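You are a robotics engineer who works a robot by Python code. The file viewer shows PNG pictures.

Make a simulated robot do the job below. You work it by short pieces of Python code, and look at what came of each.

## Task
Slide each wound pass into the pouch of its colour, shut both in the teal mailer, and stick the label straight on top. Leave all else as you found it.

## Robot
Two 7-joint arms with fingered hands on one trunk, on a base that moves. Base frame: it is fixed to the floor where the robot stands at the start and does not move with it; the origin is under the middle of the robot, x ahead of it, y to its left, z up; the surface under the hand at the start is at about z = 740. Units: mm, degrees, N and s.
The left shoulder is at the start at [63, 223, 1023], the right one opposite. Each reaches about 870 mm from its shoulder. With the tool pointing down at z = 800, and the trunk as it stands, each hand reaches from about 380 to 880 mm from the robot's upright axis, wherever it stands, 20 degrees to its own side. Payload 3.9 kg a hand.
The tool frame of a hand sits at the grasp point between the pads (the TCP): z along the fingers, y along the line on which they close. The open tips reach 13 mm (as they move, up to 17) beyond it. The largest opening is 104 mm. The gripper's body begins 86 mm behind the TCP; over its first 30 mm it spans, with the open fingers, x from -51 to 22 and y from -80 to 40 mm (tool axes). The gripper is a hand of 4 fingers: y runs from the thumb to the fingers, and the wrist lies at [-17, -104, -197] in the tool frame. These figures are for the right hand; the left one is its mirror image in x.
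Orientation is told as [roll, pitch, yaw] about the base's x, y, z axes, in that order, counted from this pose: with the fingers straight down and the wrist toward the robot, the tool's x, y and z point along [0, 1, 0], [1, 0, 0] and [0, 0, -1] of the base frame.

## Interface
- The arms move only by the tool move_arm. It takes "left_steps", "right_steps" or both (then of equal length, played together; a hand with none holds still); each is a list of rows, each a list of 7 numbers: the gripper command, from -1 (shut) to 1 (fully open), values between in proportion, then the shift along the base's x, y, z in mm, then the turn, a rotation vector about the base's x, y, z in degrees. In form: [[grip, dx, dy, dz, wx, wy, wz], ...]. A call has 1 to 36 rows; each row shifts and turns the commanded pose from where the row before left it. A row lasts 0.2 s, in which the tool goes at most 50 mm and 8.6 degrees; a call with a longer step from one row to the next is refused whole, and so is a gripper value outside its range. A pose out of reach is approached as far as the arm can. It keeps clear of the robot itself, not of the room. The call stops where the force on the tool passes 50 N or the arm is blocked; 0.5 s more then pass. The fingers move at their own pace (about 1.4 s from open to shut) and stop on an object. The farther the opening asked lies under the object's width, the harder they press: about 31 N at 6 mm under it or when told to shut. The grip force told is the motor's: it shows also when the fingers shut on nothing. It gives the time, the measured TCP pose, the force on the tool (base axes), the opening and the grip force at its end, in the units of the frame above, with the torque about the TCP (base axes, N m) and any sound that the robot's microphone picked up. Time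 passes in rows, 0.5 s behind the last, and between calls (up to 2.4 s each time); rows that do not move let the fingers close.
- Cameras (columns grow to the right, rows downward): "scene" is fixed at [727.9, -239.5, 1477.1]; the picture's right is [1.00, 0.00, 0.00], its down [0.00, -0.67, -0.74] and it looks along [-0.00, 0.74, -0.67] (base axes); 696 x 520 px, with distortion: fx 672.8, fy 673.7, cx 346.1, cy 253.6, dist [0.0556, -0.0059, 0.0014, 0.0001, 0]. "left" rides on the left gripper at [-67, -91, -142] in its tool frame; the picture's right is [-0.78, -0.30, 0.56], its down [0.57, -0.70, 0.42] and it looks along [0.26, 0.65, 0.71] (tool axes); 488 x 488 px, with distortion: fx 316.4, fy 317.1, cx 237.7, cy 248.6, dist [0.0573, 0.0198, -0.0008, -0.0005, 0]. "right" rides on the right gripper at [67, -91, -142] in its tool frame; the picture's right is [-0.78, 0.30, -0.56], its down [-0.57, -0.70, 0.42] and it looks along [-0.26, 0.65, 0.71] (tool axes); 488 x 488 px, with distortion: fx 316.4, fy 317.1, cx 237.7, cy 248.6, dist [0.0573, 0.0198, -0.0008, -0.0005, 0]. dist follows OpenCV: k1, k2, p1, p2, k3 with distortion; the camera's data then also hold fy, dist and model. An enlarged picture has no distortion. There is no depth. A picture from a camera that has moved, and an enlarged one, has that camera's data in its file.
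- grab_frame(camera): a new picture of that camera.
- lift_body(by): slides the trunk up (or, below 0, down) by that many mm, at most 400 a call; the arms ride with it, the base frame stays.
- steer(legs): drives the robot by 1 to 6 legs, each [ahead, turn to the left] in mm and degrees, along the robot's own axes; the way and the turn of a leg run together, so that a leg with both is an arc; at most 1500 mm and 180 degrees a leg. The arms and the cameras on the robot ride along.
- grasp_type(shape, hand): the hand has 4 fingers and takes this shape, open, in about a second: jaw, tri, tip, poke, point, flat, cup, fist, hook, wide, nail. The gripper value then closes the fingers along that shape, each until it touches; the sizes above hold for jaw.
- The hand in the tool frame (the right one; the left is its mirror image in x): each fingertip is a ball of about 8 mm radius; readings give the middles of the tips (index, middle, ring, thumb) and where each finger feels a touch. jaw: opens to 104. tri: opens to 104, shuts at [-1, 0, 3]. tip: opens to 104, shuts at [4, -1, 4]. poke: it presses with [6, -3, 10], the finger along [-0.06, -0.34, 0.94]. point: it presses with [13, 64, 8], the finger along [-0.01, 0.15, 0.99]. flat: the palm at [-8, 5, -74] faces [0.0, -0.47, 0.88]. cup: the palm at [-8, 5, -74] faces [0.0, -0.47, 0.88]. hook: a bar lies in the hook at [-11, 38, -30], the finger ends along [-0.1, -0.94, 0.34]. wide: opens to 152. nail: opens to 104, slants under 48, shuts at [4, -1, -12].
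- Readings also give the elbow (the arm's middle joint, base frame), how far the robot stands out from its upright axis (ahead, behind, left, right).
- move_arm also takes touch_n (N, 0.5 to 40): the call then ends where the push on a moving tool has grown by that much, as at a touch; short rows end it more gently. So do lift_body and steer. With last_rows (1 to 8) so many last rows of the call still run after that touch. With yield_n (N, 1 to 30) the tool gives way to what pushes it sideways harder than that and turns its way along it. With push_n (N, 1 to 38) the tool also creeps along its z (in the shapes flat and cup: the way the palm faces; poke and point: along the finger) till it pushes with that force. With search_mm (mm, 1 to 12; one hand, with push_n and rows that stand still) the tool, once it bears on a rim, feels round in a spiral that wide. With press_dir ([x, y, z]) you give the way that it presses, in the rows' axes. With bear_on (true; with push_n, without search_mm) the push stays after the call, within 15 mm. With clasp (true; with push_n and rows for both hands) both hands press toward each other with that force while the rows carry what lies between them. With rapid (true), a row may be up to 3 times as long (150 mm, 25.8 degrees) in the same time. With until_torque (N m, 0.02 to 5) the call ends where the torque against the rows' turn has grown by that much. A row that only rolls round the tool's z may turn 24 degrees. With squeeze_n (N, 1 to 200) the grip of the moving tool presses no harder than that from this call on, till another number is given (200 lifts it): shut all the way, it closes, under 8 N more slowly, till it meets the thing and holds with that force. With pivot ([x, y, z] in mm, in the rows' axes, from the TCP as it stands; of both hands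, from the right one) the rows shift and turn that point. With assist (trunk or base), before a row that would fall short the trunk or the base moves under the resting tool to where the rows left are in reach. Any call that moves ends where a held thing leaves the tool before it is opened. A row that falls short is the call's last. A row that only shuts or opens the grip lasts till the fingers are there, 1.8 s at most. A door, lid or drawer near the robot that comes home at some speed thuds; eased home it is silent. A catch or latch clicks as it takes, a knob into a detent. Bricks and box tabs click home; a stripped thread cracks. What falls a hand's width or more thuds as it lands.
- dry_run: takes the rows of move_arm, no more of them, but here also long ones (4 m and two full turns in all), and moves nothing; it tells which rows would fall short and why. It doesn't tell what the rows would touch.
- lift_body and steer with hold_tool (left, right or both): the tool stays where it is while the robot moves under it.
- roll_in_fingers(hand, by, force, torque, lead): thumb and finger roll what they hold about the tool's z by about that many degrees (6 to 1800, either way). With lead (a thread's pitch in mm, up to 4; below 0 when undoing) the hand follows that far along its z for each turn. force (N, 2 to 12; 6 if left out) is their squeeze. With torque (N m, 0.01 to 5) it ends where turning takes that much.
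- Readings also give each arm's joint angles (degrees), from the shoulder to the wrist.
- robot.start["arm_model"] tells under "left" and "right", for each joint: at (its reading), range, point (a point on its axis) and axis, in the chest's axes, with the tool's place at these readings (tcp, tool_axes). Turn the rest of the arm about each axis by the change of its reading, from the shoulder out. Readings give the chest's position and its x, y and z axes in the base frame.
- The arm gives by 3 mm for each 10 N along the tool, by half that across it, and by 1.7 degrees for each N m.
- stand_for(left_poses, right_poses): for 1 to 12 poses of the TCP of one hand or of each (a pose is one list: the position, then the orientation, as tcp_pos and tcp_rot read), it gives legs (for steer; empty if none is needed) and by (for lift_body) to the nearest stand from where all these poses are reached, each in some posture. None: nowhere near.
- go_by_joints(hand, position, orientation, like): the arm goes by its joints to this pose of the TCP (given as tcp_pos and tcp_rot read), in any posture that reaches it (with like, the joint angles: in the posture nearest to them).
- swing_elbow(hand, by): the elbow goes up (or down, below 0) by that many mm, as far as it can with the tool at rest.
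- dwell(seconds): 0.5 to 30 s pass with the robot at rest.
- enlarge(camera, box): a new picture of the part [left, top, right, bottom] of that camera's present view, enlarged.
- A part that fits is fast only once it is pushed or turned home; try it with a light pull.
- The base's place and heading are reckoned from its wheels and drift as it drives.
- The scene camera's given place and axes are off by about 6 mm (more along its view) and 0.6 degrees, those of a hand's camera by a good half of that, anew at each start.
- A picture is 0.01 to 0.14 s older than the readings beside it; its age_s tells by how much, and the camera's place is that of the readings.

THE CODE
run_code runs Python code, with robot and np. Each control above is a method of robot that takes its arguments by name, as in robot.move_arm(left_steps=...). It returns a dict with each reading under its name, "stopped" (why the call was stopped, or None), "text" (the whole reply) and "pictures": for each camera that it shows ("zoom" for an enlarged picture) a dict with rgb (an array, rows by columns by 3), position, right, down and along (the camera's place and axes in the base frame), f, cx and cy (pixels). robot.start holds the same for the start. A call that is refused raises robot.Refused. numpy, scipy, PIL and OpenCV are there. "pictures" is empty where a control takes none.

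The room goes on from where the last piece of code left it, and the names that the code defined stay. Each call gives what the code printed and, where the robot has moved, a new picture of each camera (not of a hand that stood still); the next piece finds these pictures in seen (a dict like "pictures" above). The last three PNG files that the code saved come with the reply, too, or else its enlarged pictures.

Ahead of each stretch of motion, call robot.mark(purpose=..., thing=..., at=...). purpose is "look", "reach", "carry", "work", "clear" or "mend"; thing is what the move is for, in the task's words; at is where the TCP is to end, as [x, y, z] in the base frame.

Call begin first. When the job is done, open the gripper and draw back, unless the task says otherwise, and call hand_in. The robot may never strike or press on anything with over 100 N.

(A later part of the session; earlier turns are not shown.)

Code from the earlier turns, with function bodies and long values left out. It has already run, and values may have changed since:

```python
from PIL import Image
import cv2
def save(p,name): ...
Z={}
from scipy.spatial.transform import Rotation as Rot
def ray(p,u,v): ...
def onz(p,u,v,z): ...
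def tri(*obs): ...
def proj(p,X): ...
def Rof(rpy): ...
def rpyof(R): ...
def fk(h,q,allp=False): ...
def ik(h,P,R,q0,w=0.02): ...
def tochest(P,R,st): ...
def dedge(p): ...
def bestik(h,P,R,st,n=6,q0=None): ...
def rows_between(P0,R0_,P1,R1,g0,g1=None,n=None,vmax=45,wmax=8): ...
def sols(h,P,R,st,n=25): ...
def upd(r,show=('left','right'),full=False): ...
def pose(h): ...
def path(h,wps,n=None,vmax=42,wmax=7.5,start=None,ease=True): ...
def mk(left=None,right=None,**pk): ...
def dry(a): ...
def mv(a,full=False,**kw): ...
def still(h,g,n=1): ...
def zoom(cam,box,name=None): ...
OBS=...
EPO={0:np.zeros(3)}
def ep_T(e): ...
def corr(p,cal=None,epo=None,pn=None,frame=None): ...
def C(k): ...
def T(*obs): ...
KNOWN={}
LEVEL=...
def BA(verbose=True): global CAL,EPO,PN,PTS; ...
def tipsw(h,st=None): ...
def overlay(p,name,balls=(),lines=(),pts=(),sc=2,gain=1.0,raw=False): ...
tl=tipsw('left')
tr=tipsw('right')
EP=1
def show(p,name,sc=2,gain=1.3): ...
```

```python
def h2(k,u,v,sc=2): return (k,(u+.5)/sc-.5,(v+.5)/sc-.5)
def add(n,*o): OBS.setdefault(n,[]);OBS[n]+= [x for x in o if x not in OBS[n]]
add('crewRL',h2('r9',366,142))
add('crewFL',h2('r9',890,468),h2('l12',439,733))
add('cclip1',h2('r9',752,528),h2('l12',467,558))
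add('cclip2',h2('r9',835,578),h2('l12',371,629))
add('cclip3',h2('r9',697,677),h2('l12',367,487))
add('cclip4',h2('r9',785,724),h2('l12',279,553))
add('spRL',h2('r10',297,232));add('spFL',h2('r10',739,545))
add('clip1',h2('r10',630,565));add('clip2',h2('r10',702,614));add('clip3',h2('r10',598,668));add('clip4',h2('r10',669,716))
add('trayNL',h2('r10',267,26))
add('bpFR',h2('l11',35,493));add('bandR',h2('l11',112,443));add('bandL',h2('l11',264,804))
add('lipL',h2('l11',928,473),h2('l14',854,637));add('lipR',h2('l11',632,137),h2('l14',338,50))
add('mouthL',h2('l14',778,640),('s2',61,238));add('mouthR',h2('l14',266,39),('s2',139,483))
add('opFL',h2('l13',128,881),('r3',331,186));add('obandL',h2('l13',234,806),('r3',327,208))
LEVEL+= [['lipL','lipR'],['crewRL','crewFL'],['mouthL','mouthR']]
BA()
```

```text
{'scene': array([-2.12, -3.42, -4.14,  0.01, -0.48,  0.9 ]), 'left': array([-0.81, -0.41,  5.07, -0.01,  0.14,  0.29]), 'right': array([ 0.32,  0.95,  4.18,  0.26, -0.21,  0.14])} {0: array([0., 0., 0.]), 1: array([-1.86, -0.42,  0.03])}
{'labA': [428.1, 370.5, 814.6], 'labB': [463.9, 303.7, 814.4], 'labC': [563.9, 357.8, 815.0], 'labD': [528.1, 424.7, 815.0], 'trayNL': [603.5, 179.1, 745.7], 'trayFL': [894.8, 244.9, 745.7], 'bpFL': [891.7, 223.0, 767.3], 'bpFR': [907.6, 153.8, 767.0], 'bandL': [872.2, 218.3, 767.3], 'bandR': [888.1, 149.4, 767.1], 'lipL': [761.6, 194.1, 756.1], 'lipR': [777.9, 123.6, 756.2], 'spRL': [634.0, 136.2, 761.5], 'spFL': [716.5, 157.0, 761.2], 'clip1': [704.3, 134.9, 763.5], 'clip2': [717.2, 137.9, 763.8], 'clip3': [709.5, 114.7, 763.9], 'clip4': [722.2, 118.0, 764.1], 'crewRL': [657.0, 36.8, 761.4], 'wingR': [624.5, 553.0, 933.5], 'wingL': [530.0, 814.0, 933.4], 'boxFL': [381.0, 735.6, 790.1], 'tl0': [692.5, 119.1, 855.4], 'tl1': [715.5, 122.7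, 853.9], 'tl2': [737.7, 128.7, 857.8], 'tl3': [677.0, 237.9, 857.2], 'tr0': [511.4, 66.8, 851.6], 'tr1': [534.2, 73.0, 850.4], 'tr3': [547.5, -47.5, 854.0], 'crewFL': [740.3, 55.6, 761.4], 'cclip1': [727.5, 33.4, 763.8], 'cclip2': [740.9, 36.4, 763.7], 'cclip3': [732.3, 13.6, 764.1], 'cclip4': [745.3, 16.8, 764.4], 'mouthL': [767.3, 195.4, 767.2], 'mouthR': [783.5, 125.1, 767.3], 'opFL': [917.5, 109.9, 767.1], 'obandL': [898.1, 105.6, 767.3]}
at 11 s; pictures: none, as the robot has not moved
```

```python
def W(n,ep=None):
    Re,te=ep_T(EPO.get(EP if ep is None else ep,np.zeros(3)));return Re.T@(PTS[n]-te)
def oz(k,u,v,z,sc=2):
    _,u,v=h2(k,u,v,sc);return onz(C(k),u,v,z)
ang=lambda a,b:np.degrees(np.arctan2(*(b-a)[[1,0]]))
print('tray',ang(W('trayNL'),W('trayFL')),'crew',ang(W('crewRL'),W('crewFL')),'sp',ang(W('spRL'),W('spFL')),'bp',ang(W('mouthL'),W('bpFL')),ang(W('mouthR'),W('bpFR')))
def Rz(a): return Rot.from_euler('z',a,degrees=True).as_matrix()
TR=Rz(12.75);TO=W('trayNL')*[1,1,0]
uv=lambda P:TR.T@(np.array(P)-TO)
for nm,k,pts,z in [('crew left top','r9',[(380,92),(600,230),(940,449)],761.2),('crew right top','r9',[(85,578),(400,752),(640,872)],761.2),('crew right bot','r9',[(75,583),(400,759),(640,884)],758.2),('crew rear','r9',[(335,98),(258,215),(88,487),(58,535)],761.2),
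  ('strap rear','r9',[(222,226),(68,458)],761),('crew left top','l12',[(345,857),(970,417)],761.2),('crew left bot','l12',[(350,869),(970,431)],758.2),('crew right','l12',[(70,595),(400,342)],761.2),('crew front','l12',[(215,762),(315,855)],761.2),('strap front','l12',[(60,645),(197,782)],757),
  ('rail1','r9',[(128,703),(188,732),(165,634),(225,666),(528,2),(590,2)],755.7),('rail2','r9',[(922,205),(965,232),(866,393),(905,418)],755.7),
  ('rail3','l14',[(478,843),(556,800),(555,948),(636,905)],755.7),('rail4','l11',[(312,810),(352,785),(338,862),(377,842)],755.7),
  ('sp left','r10',[(305,195),(570,388)],761.2),('sp right bot','r10',[(105,530),(720,926)],758.2),('sp rear','r10',[(268,195),(95,485)],761.2),('sp front','r10',[(828,630),(755,905)],761.2),
  ('orange top','l13',[(639,64),(889,357),(125,887),(165,432)],767.2),('orange lip','l13',[(695,79),(951,373)],756.1),
  ('black top','l14',[(266,39),(778,640),(769,634),(143,974),(160,974)],767.2),('black bottom','l14',[(290,82),(788,671),(230,974)],755.8)]:
    print(nm,k,[uv(oz(k,u,v,z))[:2].round(1).tolist() for u,v in pts])
for n in ['bpFL','bpFR','mouthL','mouthR','lipL','lipR','opFL','crewRL','crewFL','spRL','spFL']: print(n,uv(W(n)))
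```

```text
tray 12.714868464891072 crew 12.754603036108794 sp 14.12783000809992 bp 12.519165882982309 13.005304390031926
crew left top r9 [[18.9, -143.5], [53.6, -143.3], [112.8, -143.8]]
crew right top r9 [[19.5, -212.0], [59.7, -212.6], [92.5, -211.9]]
crew right bot r9 [[19.2, -212.1], [60.9, -212.5], [94.3, -212.3]]
crew rear r9 [[14.5, -147.7], [14.2, -166.6], [14.6, -203.7], [14.6, -209.4]]
strap rear r9 [[11.3, -170.1], [11.1, -201.9]]
crew left top l12 [[124.2, -143.5], [43.6, -143.4]]
crew left bot l12 [[124.1, -143.8], [43.2, -144.0]]
crew right l12 [[123.5, -211.5], [70.2, -211.3]]
crew front l12 [[126.6, -169.0], [126.5, -146.5]]
strap front l12 [[128.5, -208.8], [129.0, -171.6]]
rail1 r9 [[31.1, -219.6], [38.4, -219.5], [30.8, -211.8], [38.5, -211.8], [30.6, -115.7], [38.4, -109.7]]
rail2 r9 [[99.4, -106.7], [107.9, -106.4], [101.3, -139.5], [108.6, -139.5]]
rail3 l14 [[193.1, -20.0], [185.4, -20.1], [192.8, -9.9], [185.2, -10.0]]
rail4 l11 [[267.7, -19.4], [259.4, -19.9], [267.2, -10.8], [259.6, -10.8]]
sp left r10 [[18.3, -41.4], [68.9, -40.7]]
sp right bot r10 [[19.5, -109.9], [123.9, -107.4]]
sp rear r10 [[13.7, -46.1], [15.1, -107.0]]
sp front r10 [[125.4, -49.8], [126.7, -103.0]]
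orange top l13 [[163.9, -207.4], [163.6, -135.5], [291.8, -136.3], [257.0, -207.0]]
orange lip l13 [[158.0, -208.7], [158.0, -135.7]]
black top l14 [[163.6, -92.6], [163.4, -20.3], [163.6, -21.0], [223.2, -20.8], [221.9, -20.2]]
black bottom l14 [[163.6, -93.0], [163.4, -20.4], [218.1, -20.1]]
bpFL [290.8 -20.8 767.3]
bpFR [291.  -91.8 767. ]
mouthL [163.4 -20.3 767.2]
mouthR [163.7 -92.4 767.3]
lipL [157.5 -20.3 756.1]
lipR [157.8 -92.7 756.2]
opFL [ 291.  -136.8  767.1]
crewRL [  20.7 -150.7  761.4]
crewFL [ 106.2 -150.7  761.4]
spRL [ 20.3 -48.6 761.5]
spFL [105.3 -46.6 761.2]
at 11 s; pictures: none, as the robot has not moved
```

```python
robot.mark(purpose='reach',thing='the CREW pass and the black pouch',at=(TO+TR@[57,-177.7,762]).round().tolist())
r=upd(robot.grasp_type(shape='tri',hand='right'),show=['right'])
r=upd(robot.grasp_type(shape='tri',hand='left'),show=['left'])
print(r['text'])
```

```text
t 11.5 stopped: None
   right_tcp_pos: [701.7, 12.5, 854.4]
   right_tcp_rot: [-0.3, 0.0, 102.3]
   right_force: [-0.6, 0.0, -0.2]
   right_wrist_torque: [-0.01, 0.03, 0.0]
   right_width: 104.0
   right_grip_force: 0.1
   right_fingertips: [[12.0, 59.2, 2.9], [-11.1, 60.5, 4.4], [-30.7, -6.5, -49.9], [0.1, -60.2, 0.3]]
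   right_joint angles: [59.5, 36.1, -38.6, 98.7, 93.8, -85.7, -36.9]
   right_elbow: [510.2, -327.2, 939.3]
   robot x, y, heading: [168.2, -0.0, 0.5]
   chest position: [168.3, -0.1, 1022.3]
t 12.4 stopped: None
   left_tcp_pos: [856.4, 181.6, 857.9]
   left_tcp_rot: [0.0, 0.0, -77.3]
   left_force: [0.0, -0.1, 0.4]
   left_wrist_torque: [-0.01, 0.0, 0.0]
   left_width: 103.9
   left_grip_force: 0.0
   left_fingertips: [[-11.3, 58.7, 2.9], [10.9, 60.5, 4.7], [29.6, -7.9, -48.7], [-0.1, -59.9, 0.5]]
   left_joint angles: [63.0, 38.3, -25.9, 64.4, 85.5, -89.8, -49.3]
   left_elbow: [512.2, 336.3, 965.8]
   robot x, y, heading: [168.2, -0.0, 0.5]
   chest position: [168.3, -0.1, 1022.3]
time: 12.4
left_tcp_pos: [856.4, 181.6, 857.9]
left_tcp_rot: [0.0, 0.0, -77.3]
left_force: [0.0, -0.1, 0.4]
left_wrist_torque: [-0.01, 0.0, 0.0]
left_width: 103.9
left_grip_force: 0.0
left_shape: tri
left_fingertips: [[-11.3, 58.7, 2.9], [10.9, 60.5, 4.7], [29.6, -7.9, -48.7], [-0.1, -59.9, 0.5]]
left_joint angles: [63.0, 38.3, -25.9, 64.4, 85.5, -89.8, -49.3]
left_elbow: [512.2, 336.3, 965.8]
right_tcp_pos: [701.7, 12.5, 854.5]
right_tcp_rot: [-0.3, 0.0, 102.3]
right_force: [-0.3, -0.2, 0.2]
right_wrist_torque: [-0.02, 0.01, -0.01]
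right_width: 103.7
right_grip_force: 0.1
right_shape: tri
right_fingertips: [[12.0, 59.2, 2.9], [-11.1, 60.5, 4.4], [-29.9, -6.8, -53.8], [0.1, -60.2, 0.3]]
right_joint angles: [59.5, 36.1, -38.6, 98.6, 93.8, -85.7, -37.0]
right_elbow: [510.2, -327.2, 939.3]
trunk travel left (down, up): [-476.0, 464.0]
robot x, y, heading: [168.2, -0.0, 0.5]
stands out: [743.0, 235.0, 415.0, 405.0]
chest position: [168.3, -0.1, 1022.3]
chest axes: [[1.0, 0.0013, -0.0002], [-0.0013, 1.0, -0.0001], [0.0002, 0.0001, 1.0]]
at 12 s; pictures: scene
```

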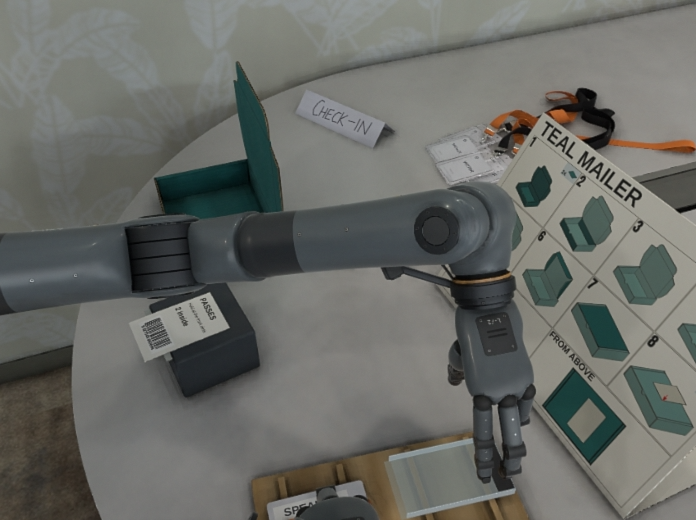

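```python
gw=lambda w:w/52-1
TP=lambda u,v,z:TO+TR@np.array([u,v,z],float)
RR=Rof([0,0,102.75]);RL=Rof([0,0,-77.25])
a=mk(left=[(TP(238,-56.4,788),RL,gw(86))],right=[(TP(57.5,-177.7,786),RR,gw(82))],vmax=22)
if dry(a):
    robot.mark(purpose='reach',thing='the CREW pass and the black pouch',at=TP(57.5,-177.7,765).round().tolist())
    r=mv(a)
for h in('left','right'): print(h,uv(pose(h)[0]),[uv(x) for x in tipsw(h)])
```

```text
DRY [5, 5] every row is in reach
left fingertips at the last pose, as now bent (base frame): [[850.0, 116.0, 785.0], [873.0, 120.0, 784.0], [876.0, 191.0, 837.0], [835.0, 235.0, 787.0]]
right fingertips at the last pose, as now bent (base frame): [[675.0, 73.0, 783.0], [697.0, 79.0, 782.0], [731.0, 18.0, 840.0], [713.0, -40.0, 785.0]]
t 13.9 stopped: None
   left_tcp_pos: [847.2, 174.9, 788.5]
   left_tcp_rot: [0.0, 0.0, -77.3]
   left_force: [-0.4, -0.2, -0.3]
   left_wrist_torque: [-0.03, -0.02, 0.02]
   left_width: 85.2
   left_grip_force: 0.0
   left_fingertips: [[-10.5, 50.0, 3.6], [11.1, 50.5, 3.5], [30.4, -7.1, -55.5], [0.4, -51.6, 3.7]]
   left_joint angles: [55.8, 36.8, -27.0, 67.3, 83.1, -84.6, -51.2]
   left_elbow: [496.3, 341.5, 929.7]
   right_tcp_pos: [699.9, 17.7, 785.9]
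   right_tcp_rot: [0.0, 0.0, 102.6]
   right_force: [0.1, 0.1, -0.7]
   right_wrist_torque: [0.01, 0.0, 0.01]
   right_width: 82.6
   right_grip_force: 0.0
   right_fingertips: [[11.4, 47.7, 3.5], [-10.7, 48.2, 4.3], [-29.9, -6.8, -53.8], [0.3, -49.1, 3.9]]
   right_joint angles: [54.1, 34.3, -42.8, 97.6, 89.1, -81.0, -41.1]
   right_elbow: [494.8, -327.5, 908.1]
   left joints allow a turn about the tool's z of: [30.0, -150.0]
   right joints allow a turn about the tool's z of: [130.0, -140.0]
   robot x, y, heading: [168.2, -0.0, 0.5]
   chest position: [168.3, -0.1, 1022.3]
left [236.8 -57.9 788.5] [array([ 226.2, -107.9,  784.9]), array([ 247.8, -108.4,  785. ]), array([267.2, -50.8, 844. ]), array([237.2,  -6.3, 784.8])]
right [  58.4 -178.7  785.9] [array([  47.1, -131. ,  782.4]), array([  69.2, -130.6,  781.6]), array([  88.3, -185.6,  839.7]), array([  58. , -227.8,  782. ])]
at 14 s; pictures: scene, right, left
```

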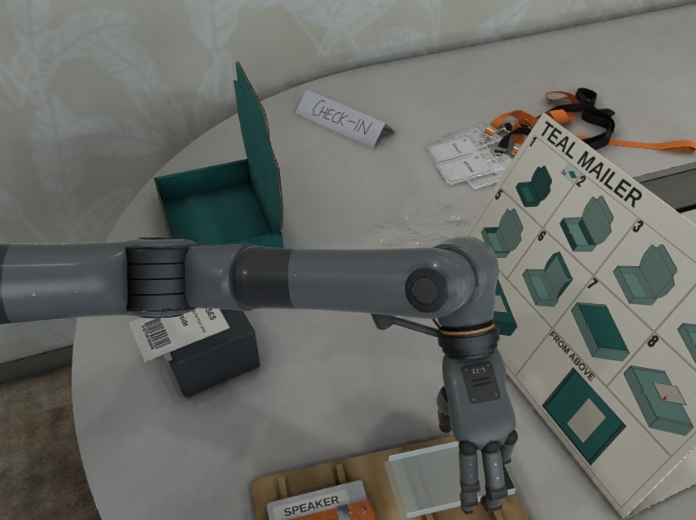

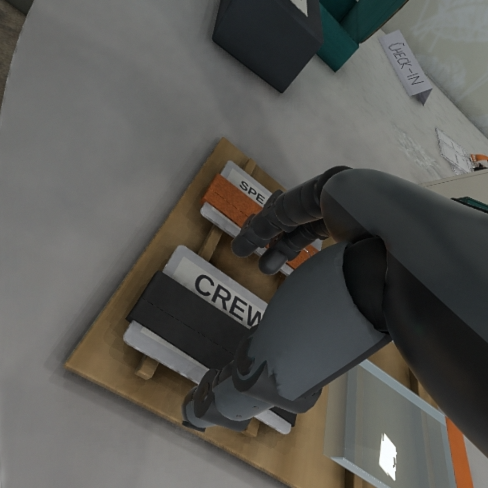

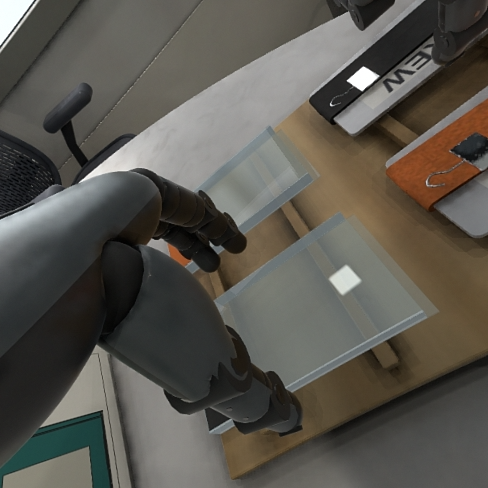

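```python
def pass_lines(R,t):   # origin: centre of card mid-plane, x to the nose
    L=[]
    for z in(1.5,-1.5):
        a,b=56,34.15;L.append([[a,b,z],[a,-b,z],[-a,-b,z],[-a,b,z],[a,b,z]])
    L.append([[35.7,27,1.7],[-49.8,27,1.7]])
    return [np.array(l)@R.T+t for l in L]
def pouch_lines(R,t):  # origin: centre of the mouth, x into the pouch
    b=36.1;h=5.7
    L=[[[0,b,h],[127.5,b,h],[127.5,-b,h],[0,-b,h],[0,b,h],[0,b,-h]],[[0,-b,h],[0,-b,-h]],[[-6,b,-h],[127.5,b,-h],[127.5,-b,-h],[-6,-b,-h],[-6,b,-h]],[[107.5,b,h],[107.5,-b,h]]]
    return [np.array(l)@R.T+t for l in L]
CREW=(TR,TP(70.5,-177.7,759.7));BP=(TR,TP(163.5,-56.4,761.5))
Z['r13']=zoom('right',[110,230,320,440]);overlay(Z['r13'],'a.png',lines=pass_lines(*CREW),balls=tipsw('right'),gain=1.4)
Z['l15']=zoom('left',[200,195,450,445]);overlay(Z['l15'],'b.png',lines=pouch_lines(*BP),balls=tipsw('left'),gain=1.4)
Z['l16']=zoom('left',[300,0,460,160]);overlay(Z['l16'],'c.png',lines=pass_lines(*CREW),balls=tipsw('right'),gain=1.4)
```

```text
at 14 s; pictures: a.png, b.png, c.png
```

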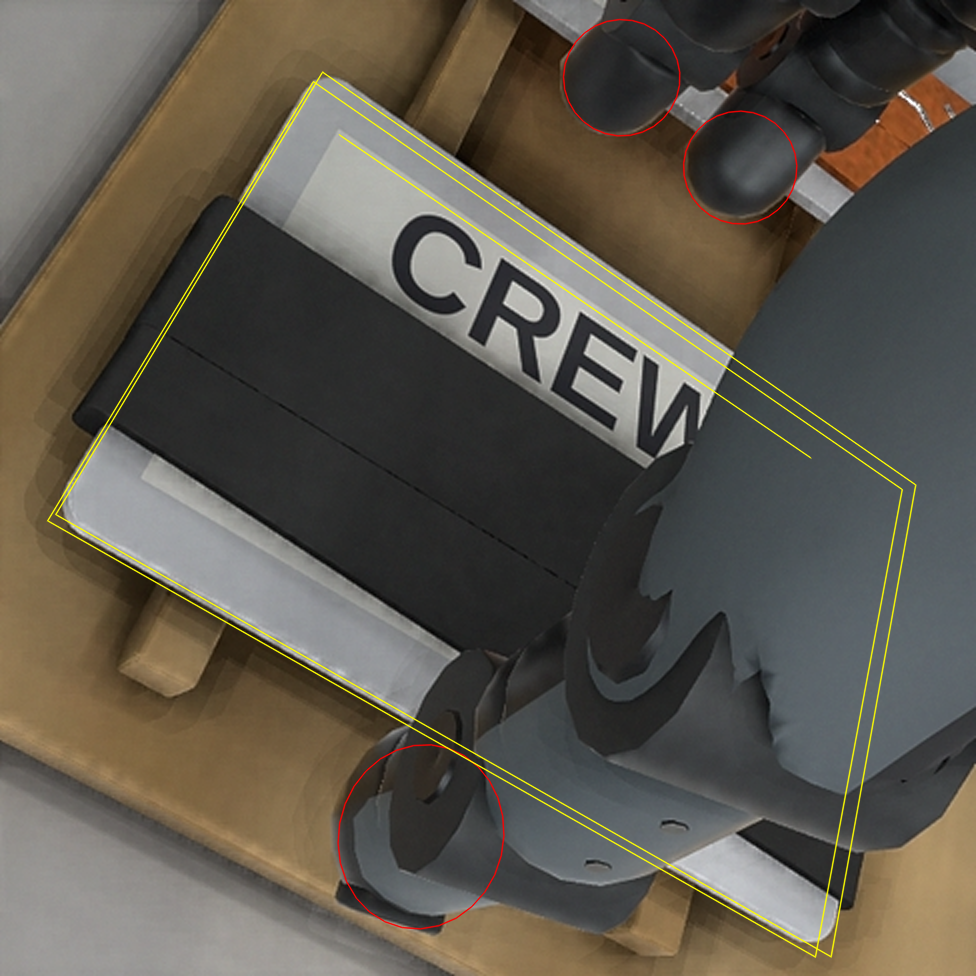

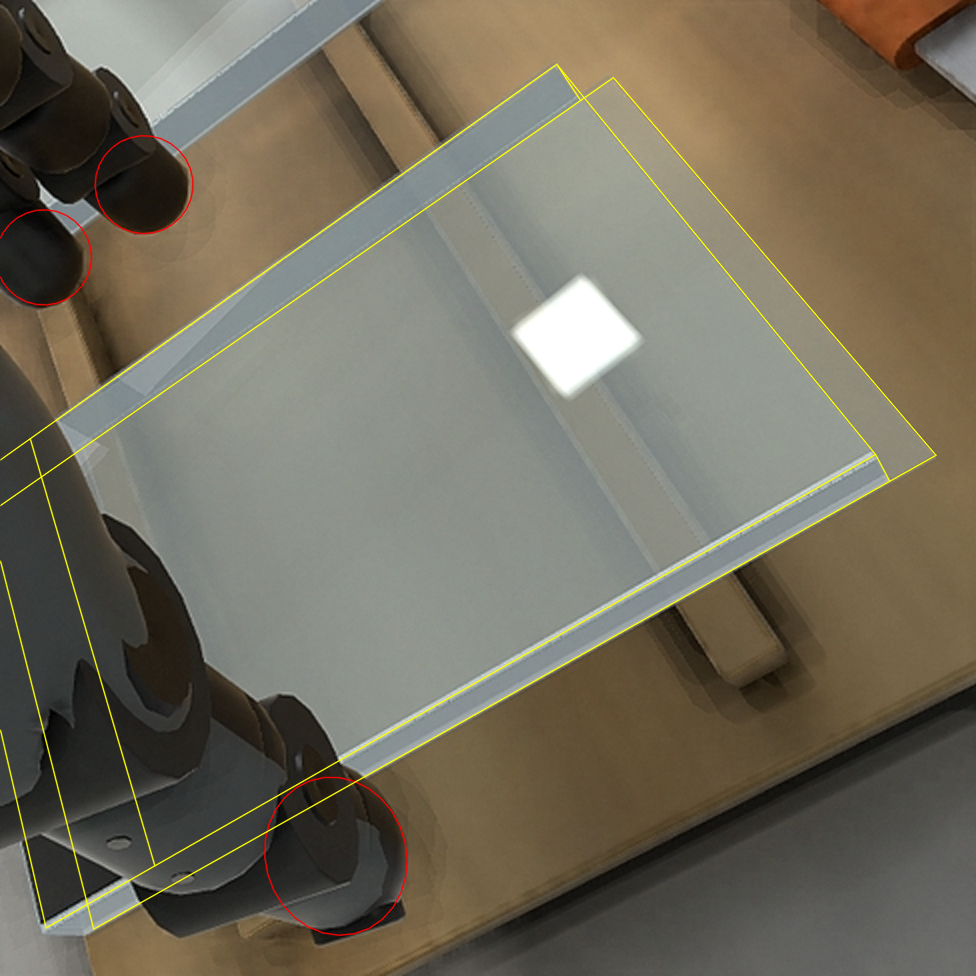

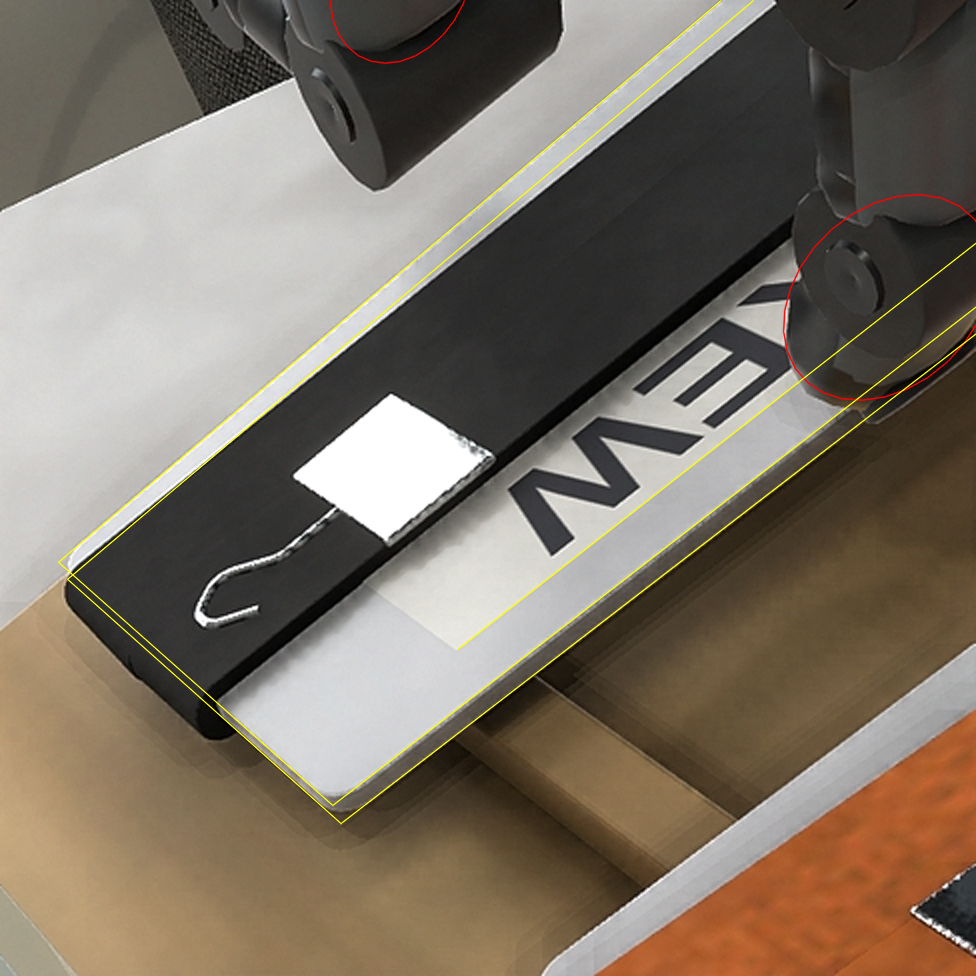

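```python
a=mk(left=[(TP(238,-56.0,765.3),RL,gw(82))],right=[(TP(58,-177.2,763.9),RR,gw(80))],vmax=10)
robot.mark(purpose='reach',thing='the CREW pass and the black pouch',at=TP(58,-177.2,763.9).round().tolist())
for k in a: a[k]+=[[-1,0,0,0,0,0,0]]
r=mv(a,squeeze_n=12)
for h in('left','right'): print(h,uv(pose(h)[0]),[uv(x) for x in tipsw(h)])
```

```text
t 16.6 stopped: None
   left_tcp_pos: [848.4, 178.2, 764.8]
   left_tcp_rot: [0.0, 0.0, -77.3]
   left_force: [0.2, 0.0, -0.1]
   left_wrist_torque: [-0.02, -0.01, -0.03]
   left_width: 62.4
   left_grip_force: 11.9
   left_fingertips: [[-9.7, 39.3, 4.0], [11.5, 38.5, 3.3], [29.2, -7.0, -60.2], [-0.4, -38.1, 2.6]]
   left_touch: [[-9.0, 32.6, 4.0], [10.5, 33.1, 3.9], -, [-0.3, -30.9, 3.2]]
   left_joint angles: [54.3, 36.0, -27.5, 66.0, 82.5, -82.8, -53.3]
   left_elbow: [495.3, 339.5, 916.5]
   right_tcp_pos: [698.6, 20.1, 762.8]
   right_tcp_rot: [0.0, 0.0, 102.6]
   right_force: [-0.2, 0.1, -0.7]
   right_wrist_torque: [-0.01, 0.0, 0.01]
   right_width: 63.1
   right_grip_force: 12.3
   right_fingertips: [[9.8, 38.4, 4.4], [-10.7, 38.9, 3.0], [-29.9, -6.8, -60.0], [-0.4, -41.9, 3.2]]
   right_touch: [[10.1, 33.1, 3.6], [-10.9, 33.2, 4.2], -, [0.2, -36.0, 2.9]]
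   right_joint angles: [52.6, 33.6, -44.1, 96.8, 87.6, -79.4, -42.5]
   right_elbow: [493.1, -324.7, 901.9]
   left joints allow a turn about the tool's z of: [30.0, -190.0]
   right joints allow a turn about the tool's z of: [130.0, -140.0]
   robot x, y, heading: [168.2, -0.0, 0.5]
   chest position: [168.3, -0.1, 1022.3]
left [238.7 -55.  764.8] [array([228.9, -94.3, 760.8]), array([250.1, -93.5, 761.5]), array([267.9, -48. , 825. ]), array([238.3, -16.9, 762.2])]
right [  57.7 -176.1  762.8] [array([  48. , -137.7,  758.4]), array([  68.5, -137.2,  759.8]), array([  87.5, -183. ,  822.8]), array([  58. , -218. ,  759.6])]
at 17 s; pictures: scene, right, left
```

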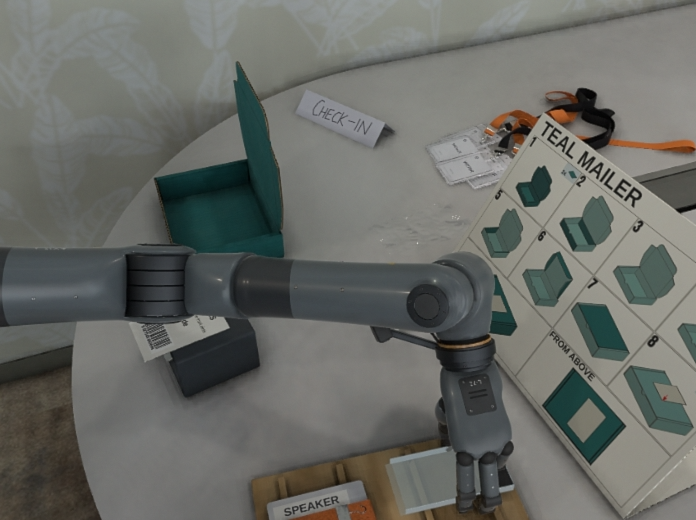

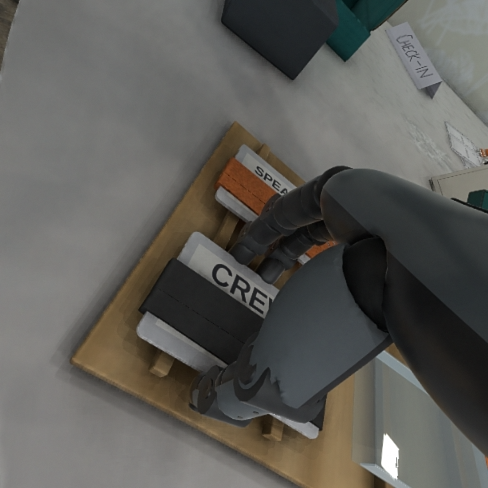

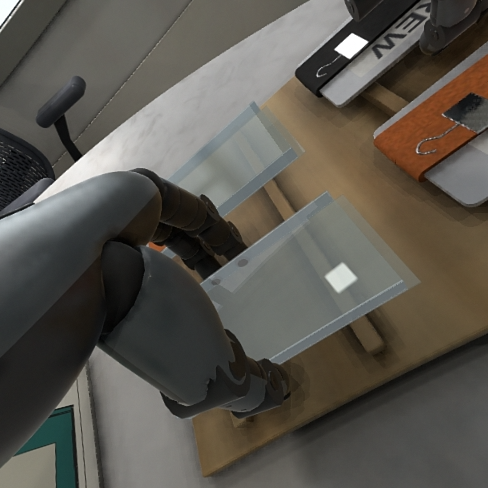

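```python
Z['l17']=zoom('left',[185,180,435,430]);overlay(Z['l17'],'a.png',lines=pouch_lines(*BP),balls=tipsw('left'),gain=1.4)
Z['r14']=zoom('right',[125,220,345,440]);overlay(Z['r14'],'b.png',lines=pass_lines(*CREW),balls=tipsw('right'),gain=1.4)
Z['s5']=zoom('scene',[380,415,530,520]);overlay(Z['s5'],'c.png',lines=pouch_lines(*BP),balls=tipsw('left'),gain=1.4,sc=1.5)
```

```text
at 17 s; pictures: a.png, b.png, c.png
```

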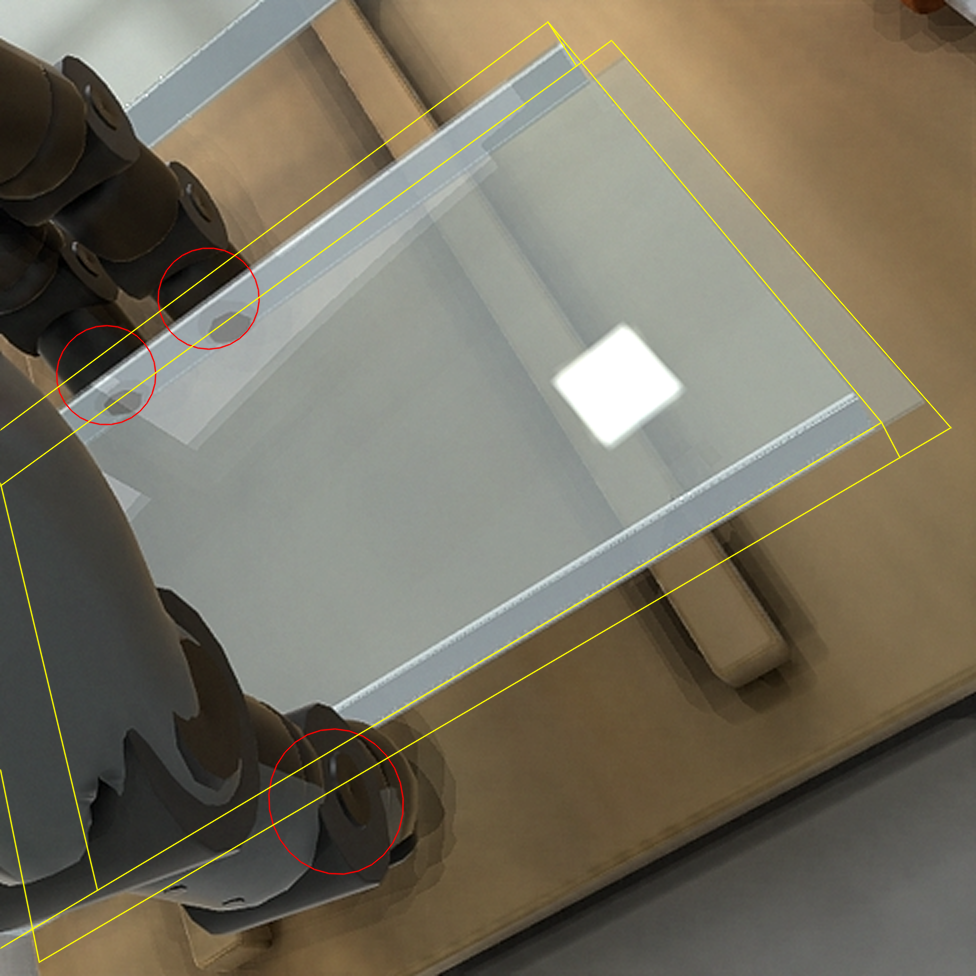

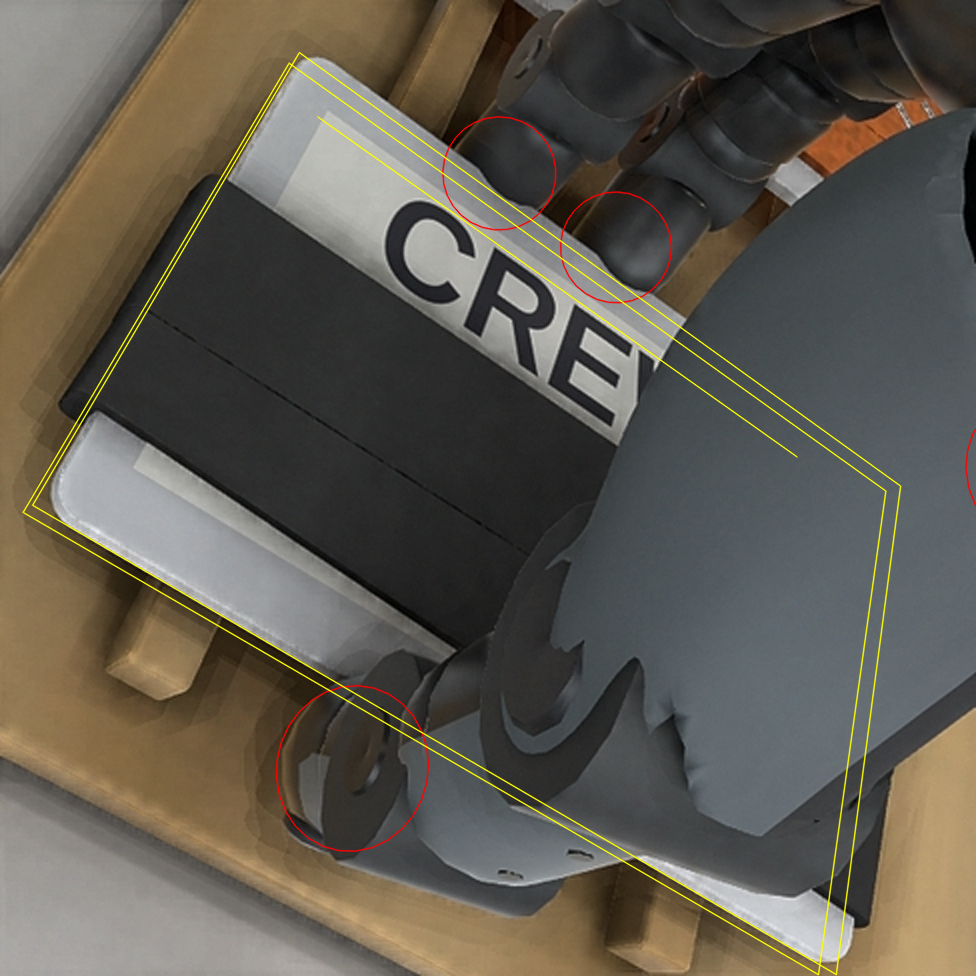

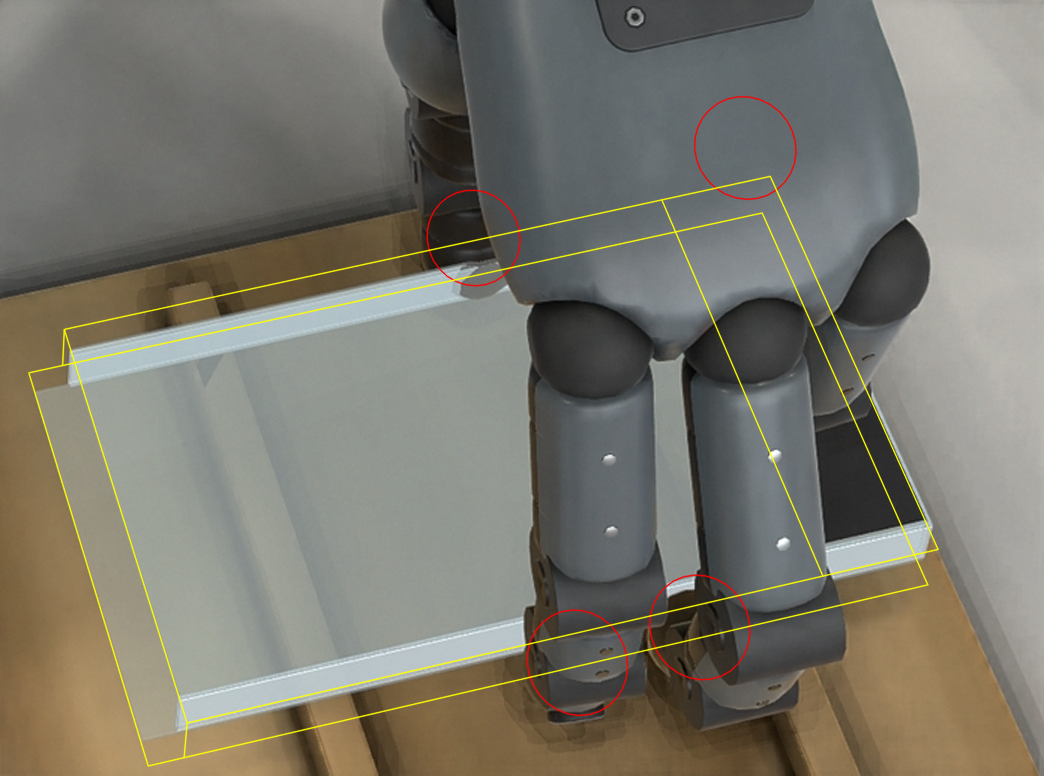

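```python
robot.mark(purpose='work',thing='the black pouch',at=pose('left')[0].round().tolist())
r=mv(still('left',-1,3),squeeze_n=2)
Z['l18']=zoom('left',[185,180,435,430]);overlay(Z['l18'],'a.png',lines=pouch_lines(*BP),balls=tipsw('left'),gain=1.4)
Z['s6']=zoom('scene',[380,415,530,520]);overlay(Z['s6'],'c.png',lines=pouch_lines(*BP),balls=tipsw('left'),gain=1.4,sc=1.5)
```

```text
t 17.7 stopped: None
   left_tcp_pos: [848.4, 178.2, 764.7]
   left_tcp_rot: [0.0, 0.0, -77.3]
   left_force: [-0.3, 0.1, 0.1]
   left_mean force: [0.33, -0.24, 0.16]
   left_wrist_torque: [0.02, -0.03, 0.02]
   left_width: 60.4
   left_grip_force: 2.6
   left_fingertips: [[-10.1, 37.6, 4.3], [11.0, 38.7, 4.1], [29.6, -6.2, -59.8], [-0.4, -38.1, 2.6]]
   left_touch: [[-10.0, 31.4, 4.0], [10.6, 32.5, 4.1], -, [-0.6, -30.5, 3.1]]
   left_joint angles: [54.3, 36.0, -27.5, 66.0, 82.5, -82.8, -53.3]
   left_elbow: [495.3, 339.5, 916.5]
   left joints allow a turn about the tool's z of: [30.0, -190.0]
   robot x, y, heading: [168.2, -0.0, 0.5]
   chest position: [168.3, -0.1, 1022.3]
at 18 s; pictures: scene, a.png, c.png
```

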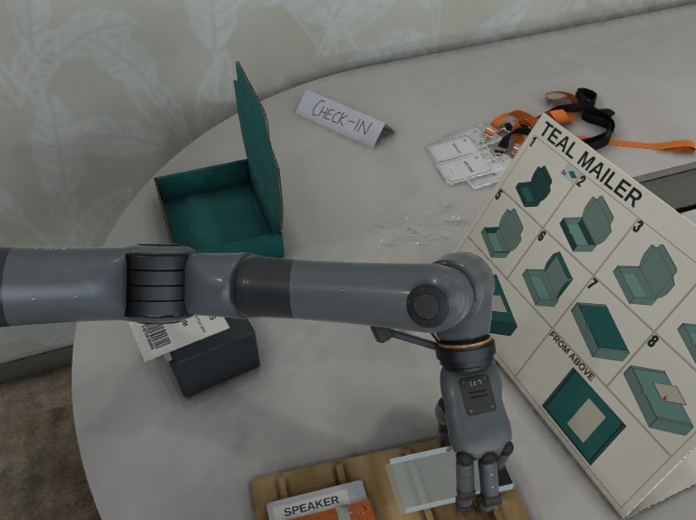

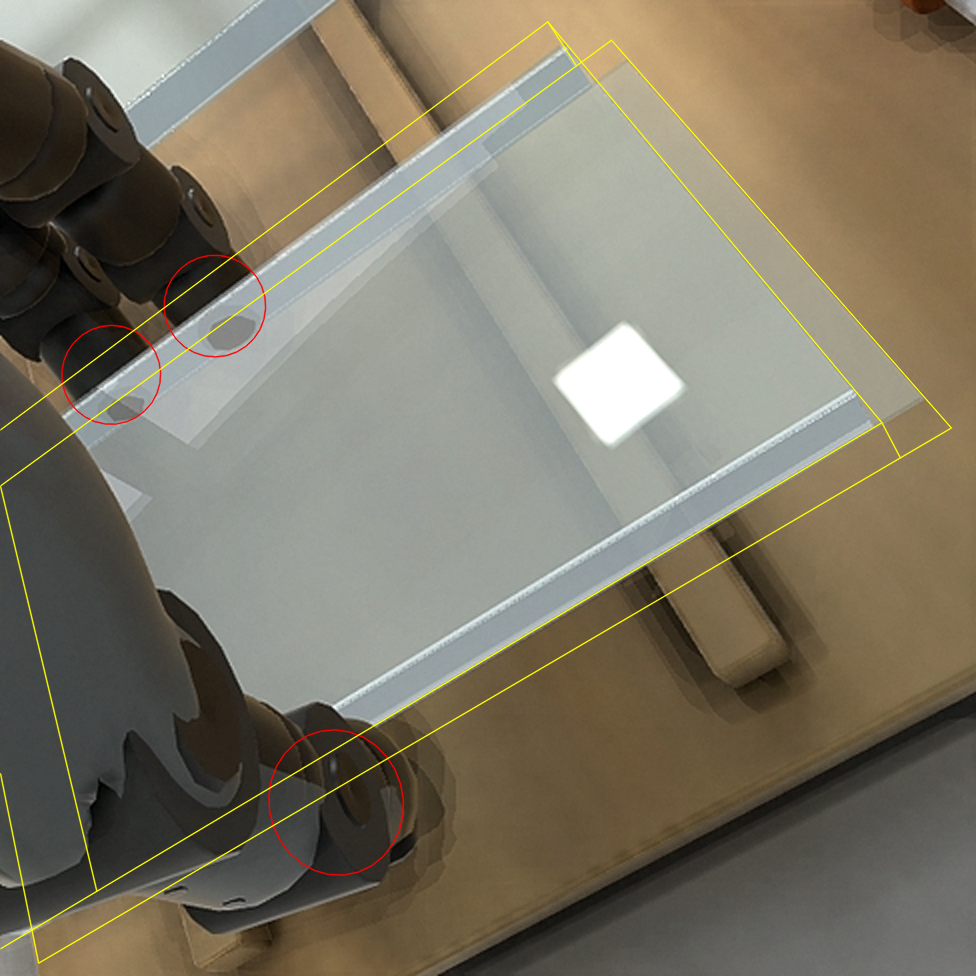

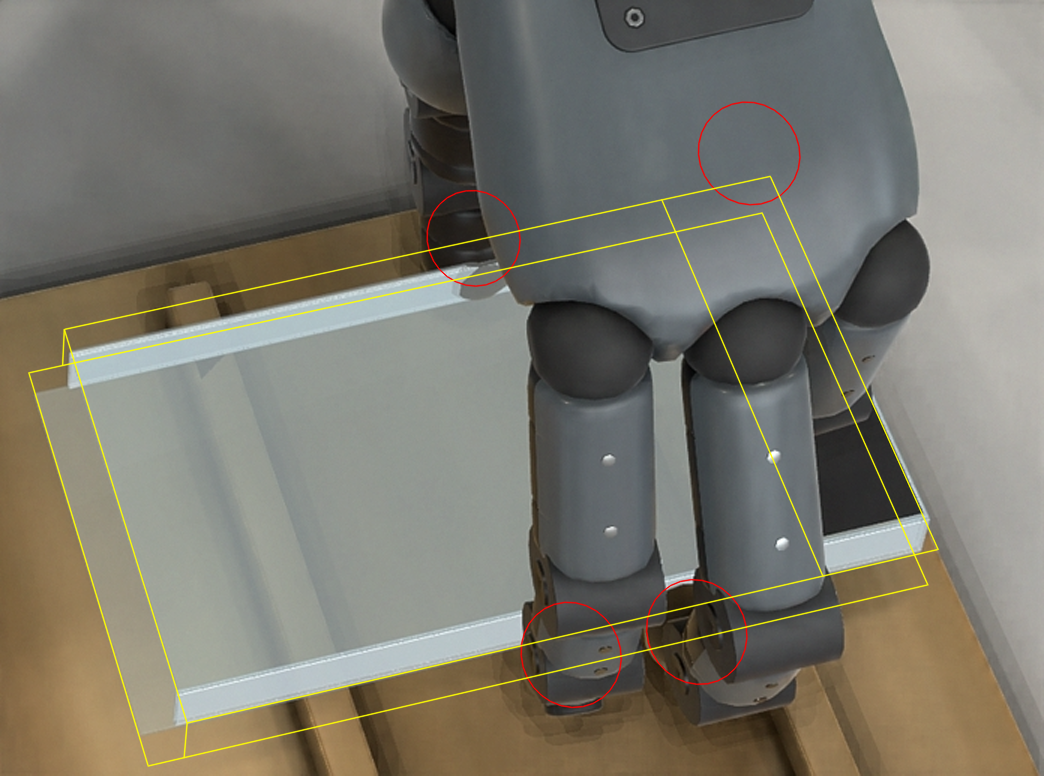

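```python
r=mv(still('left',gw(70),2))
Z['l19']=zoom('left',[185,180,435,430]);overlay(Z['l19'],'a.png',lines=pouch_lines(*BP),balls=tipsw('left'),gain=1.4)
Z['s7']=zoom('scene',[380,415,530,520]);overlay(Z['s7'],'c.png',lines=pouch_lines(*BP),balls=tipsw('left'),gain=1.4,sc=1.5)
```

```text
t 18.8 stopped: None
   left_tcp_pos: [848.4, 178.2, 764.8]
   left_tcp_rot: [0.0, 0.0, -77.3]
   left_force: [-1.0, 0.9, -0.4]
   left_mean force: [-0.25, 0.1, -0.27]
   left_wrist_torque: [-0.03, 0.01, 0.02]
   left_width: 70.6
   left_grip_force: 0.1
   left_fingertips: [[-11.5, 41.6, 4.4], [11.2, 41.9, 3.3], [29.6, -7.0, -56.0], [0.0, -43.5, 3.0]]
   left_joint angles: [54.3, 36.0, -27.5, 66.0, 82.5, -82.8, -53.3]
   left_elbow: [495.3, 339.5, 916.5]
   left joints allow a turn about the tool's z of: [30.0, -190.0]
   robot x, y, heading: [168.2, -0.0, 0.5]
   chest position: [168.3, -0.1, 1022.3]
at 19 s; pictures: scene, left, a.png, c.png
```

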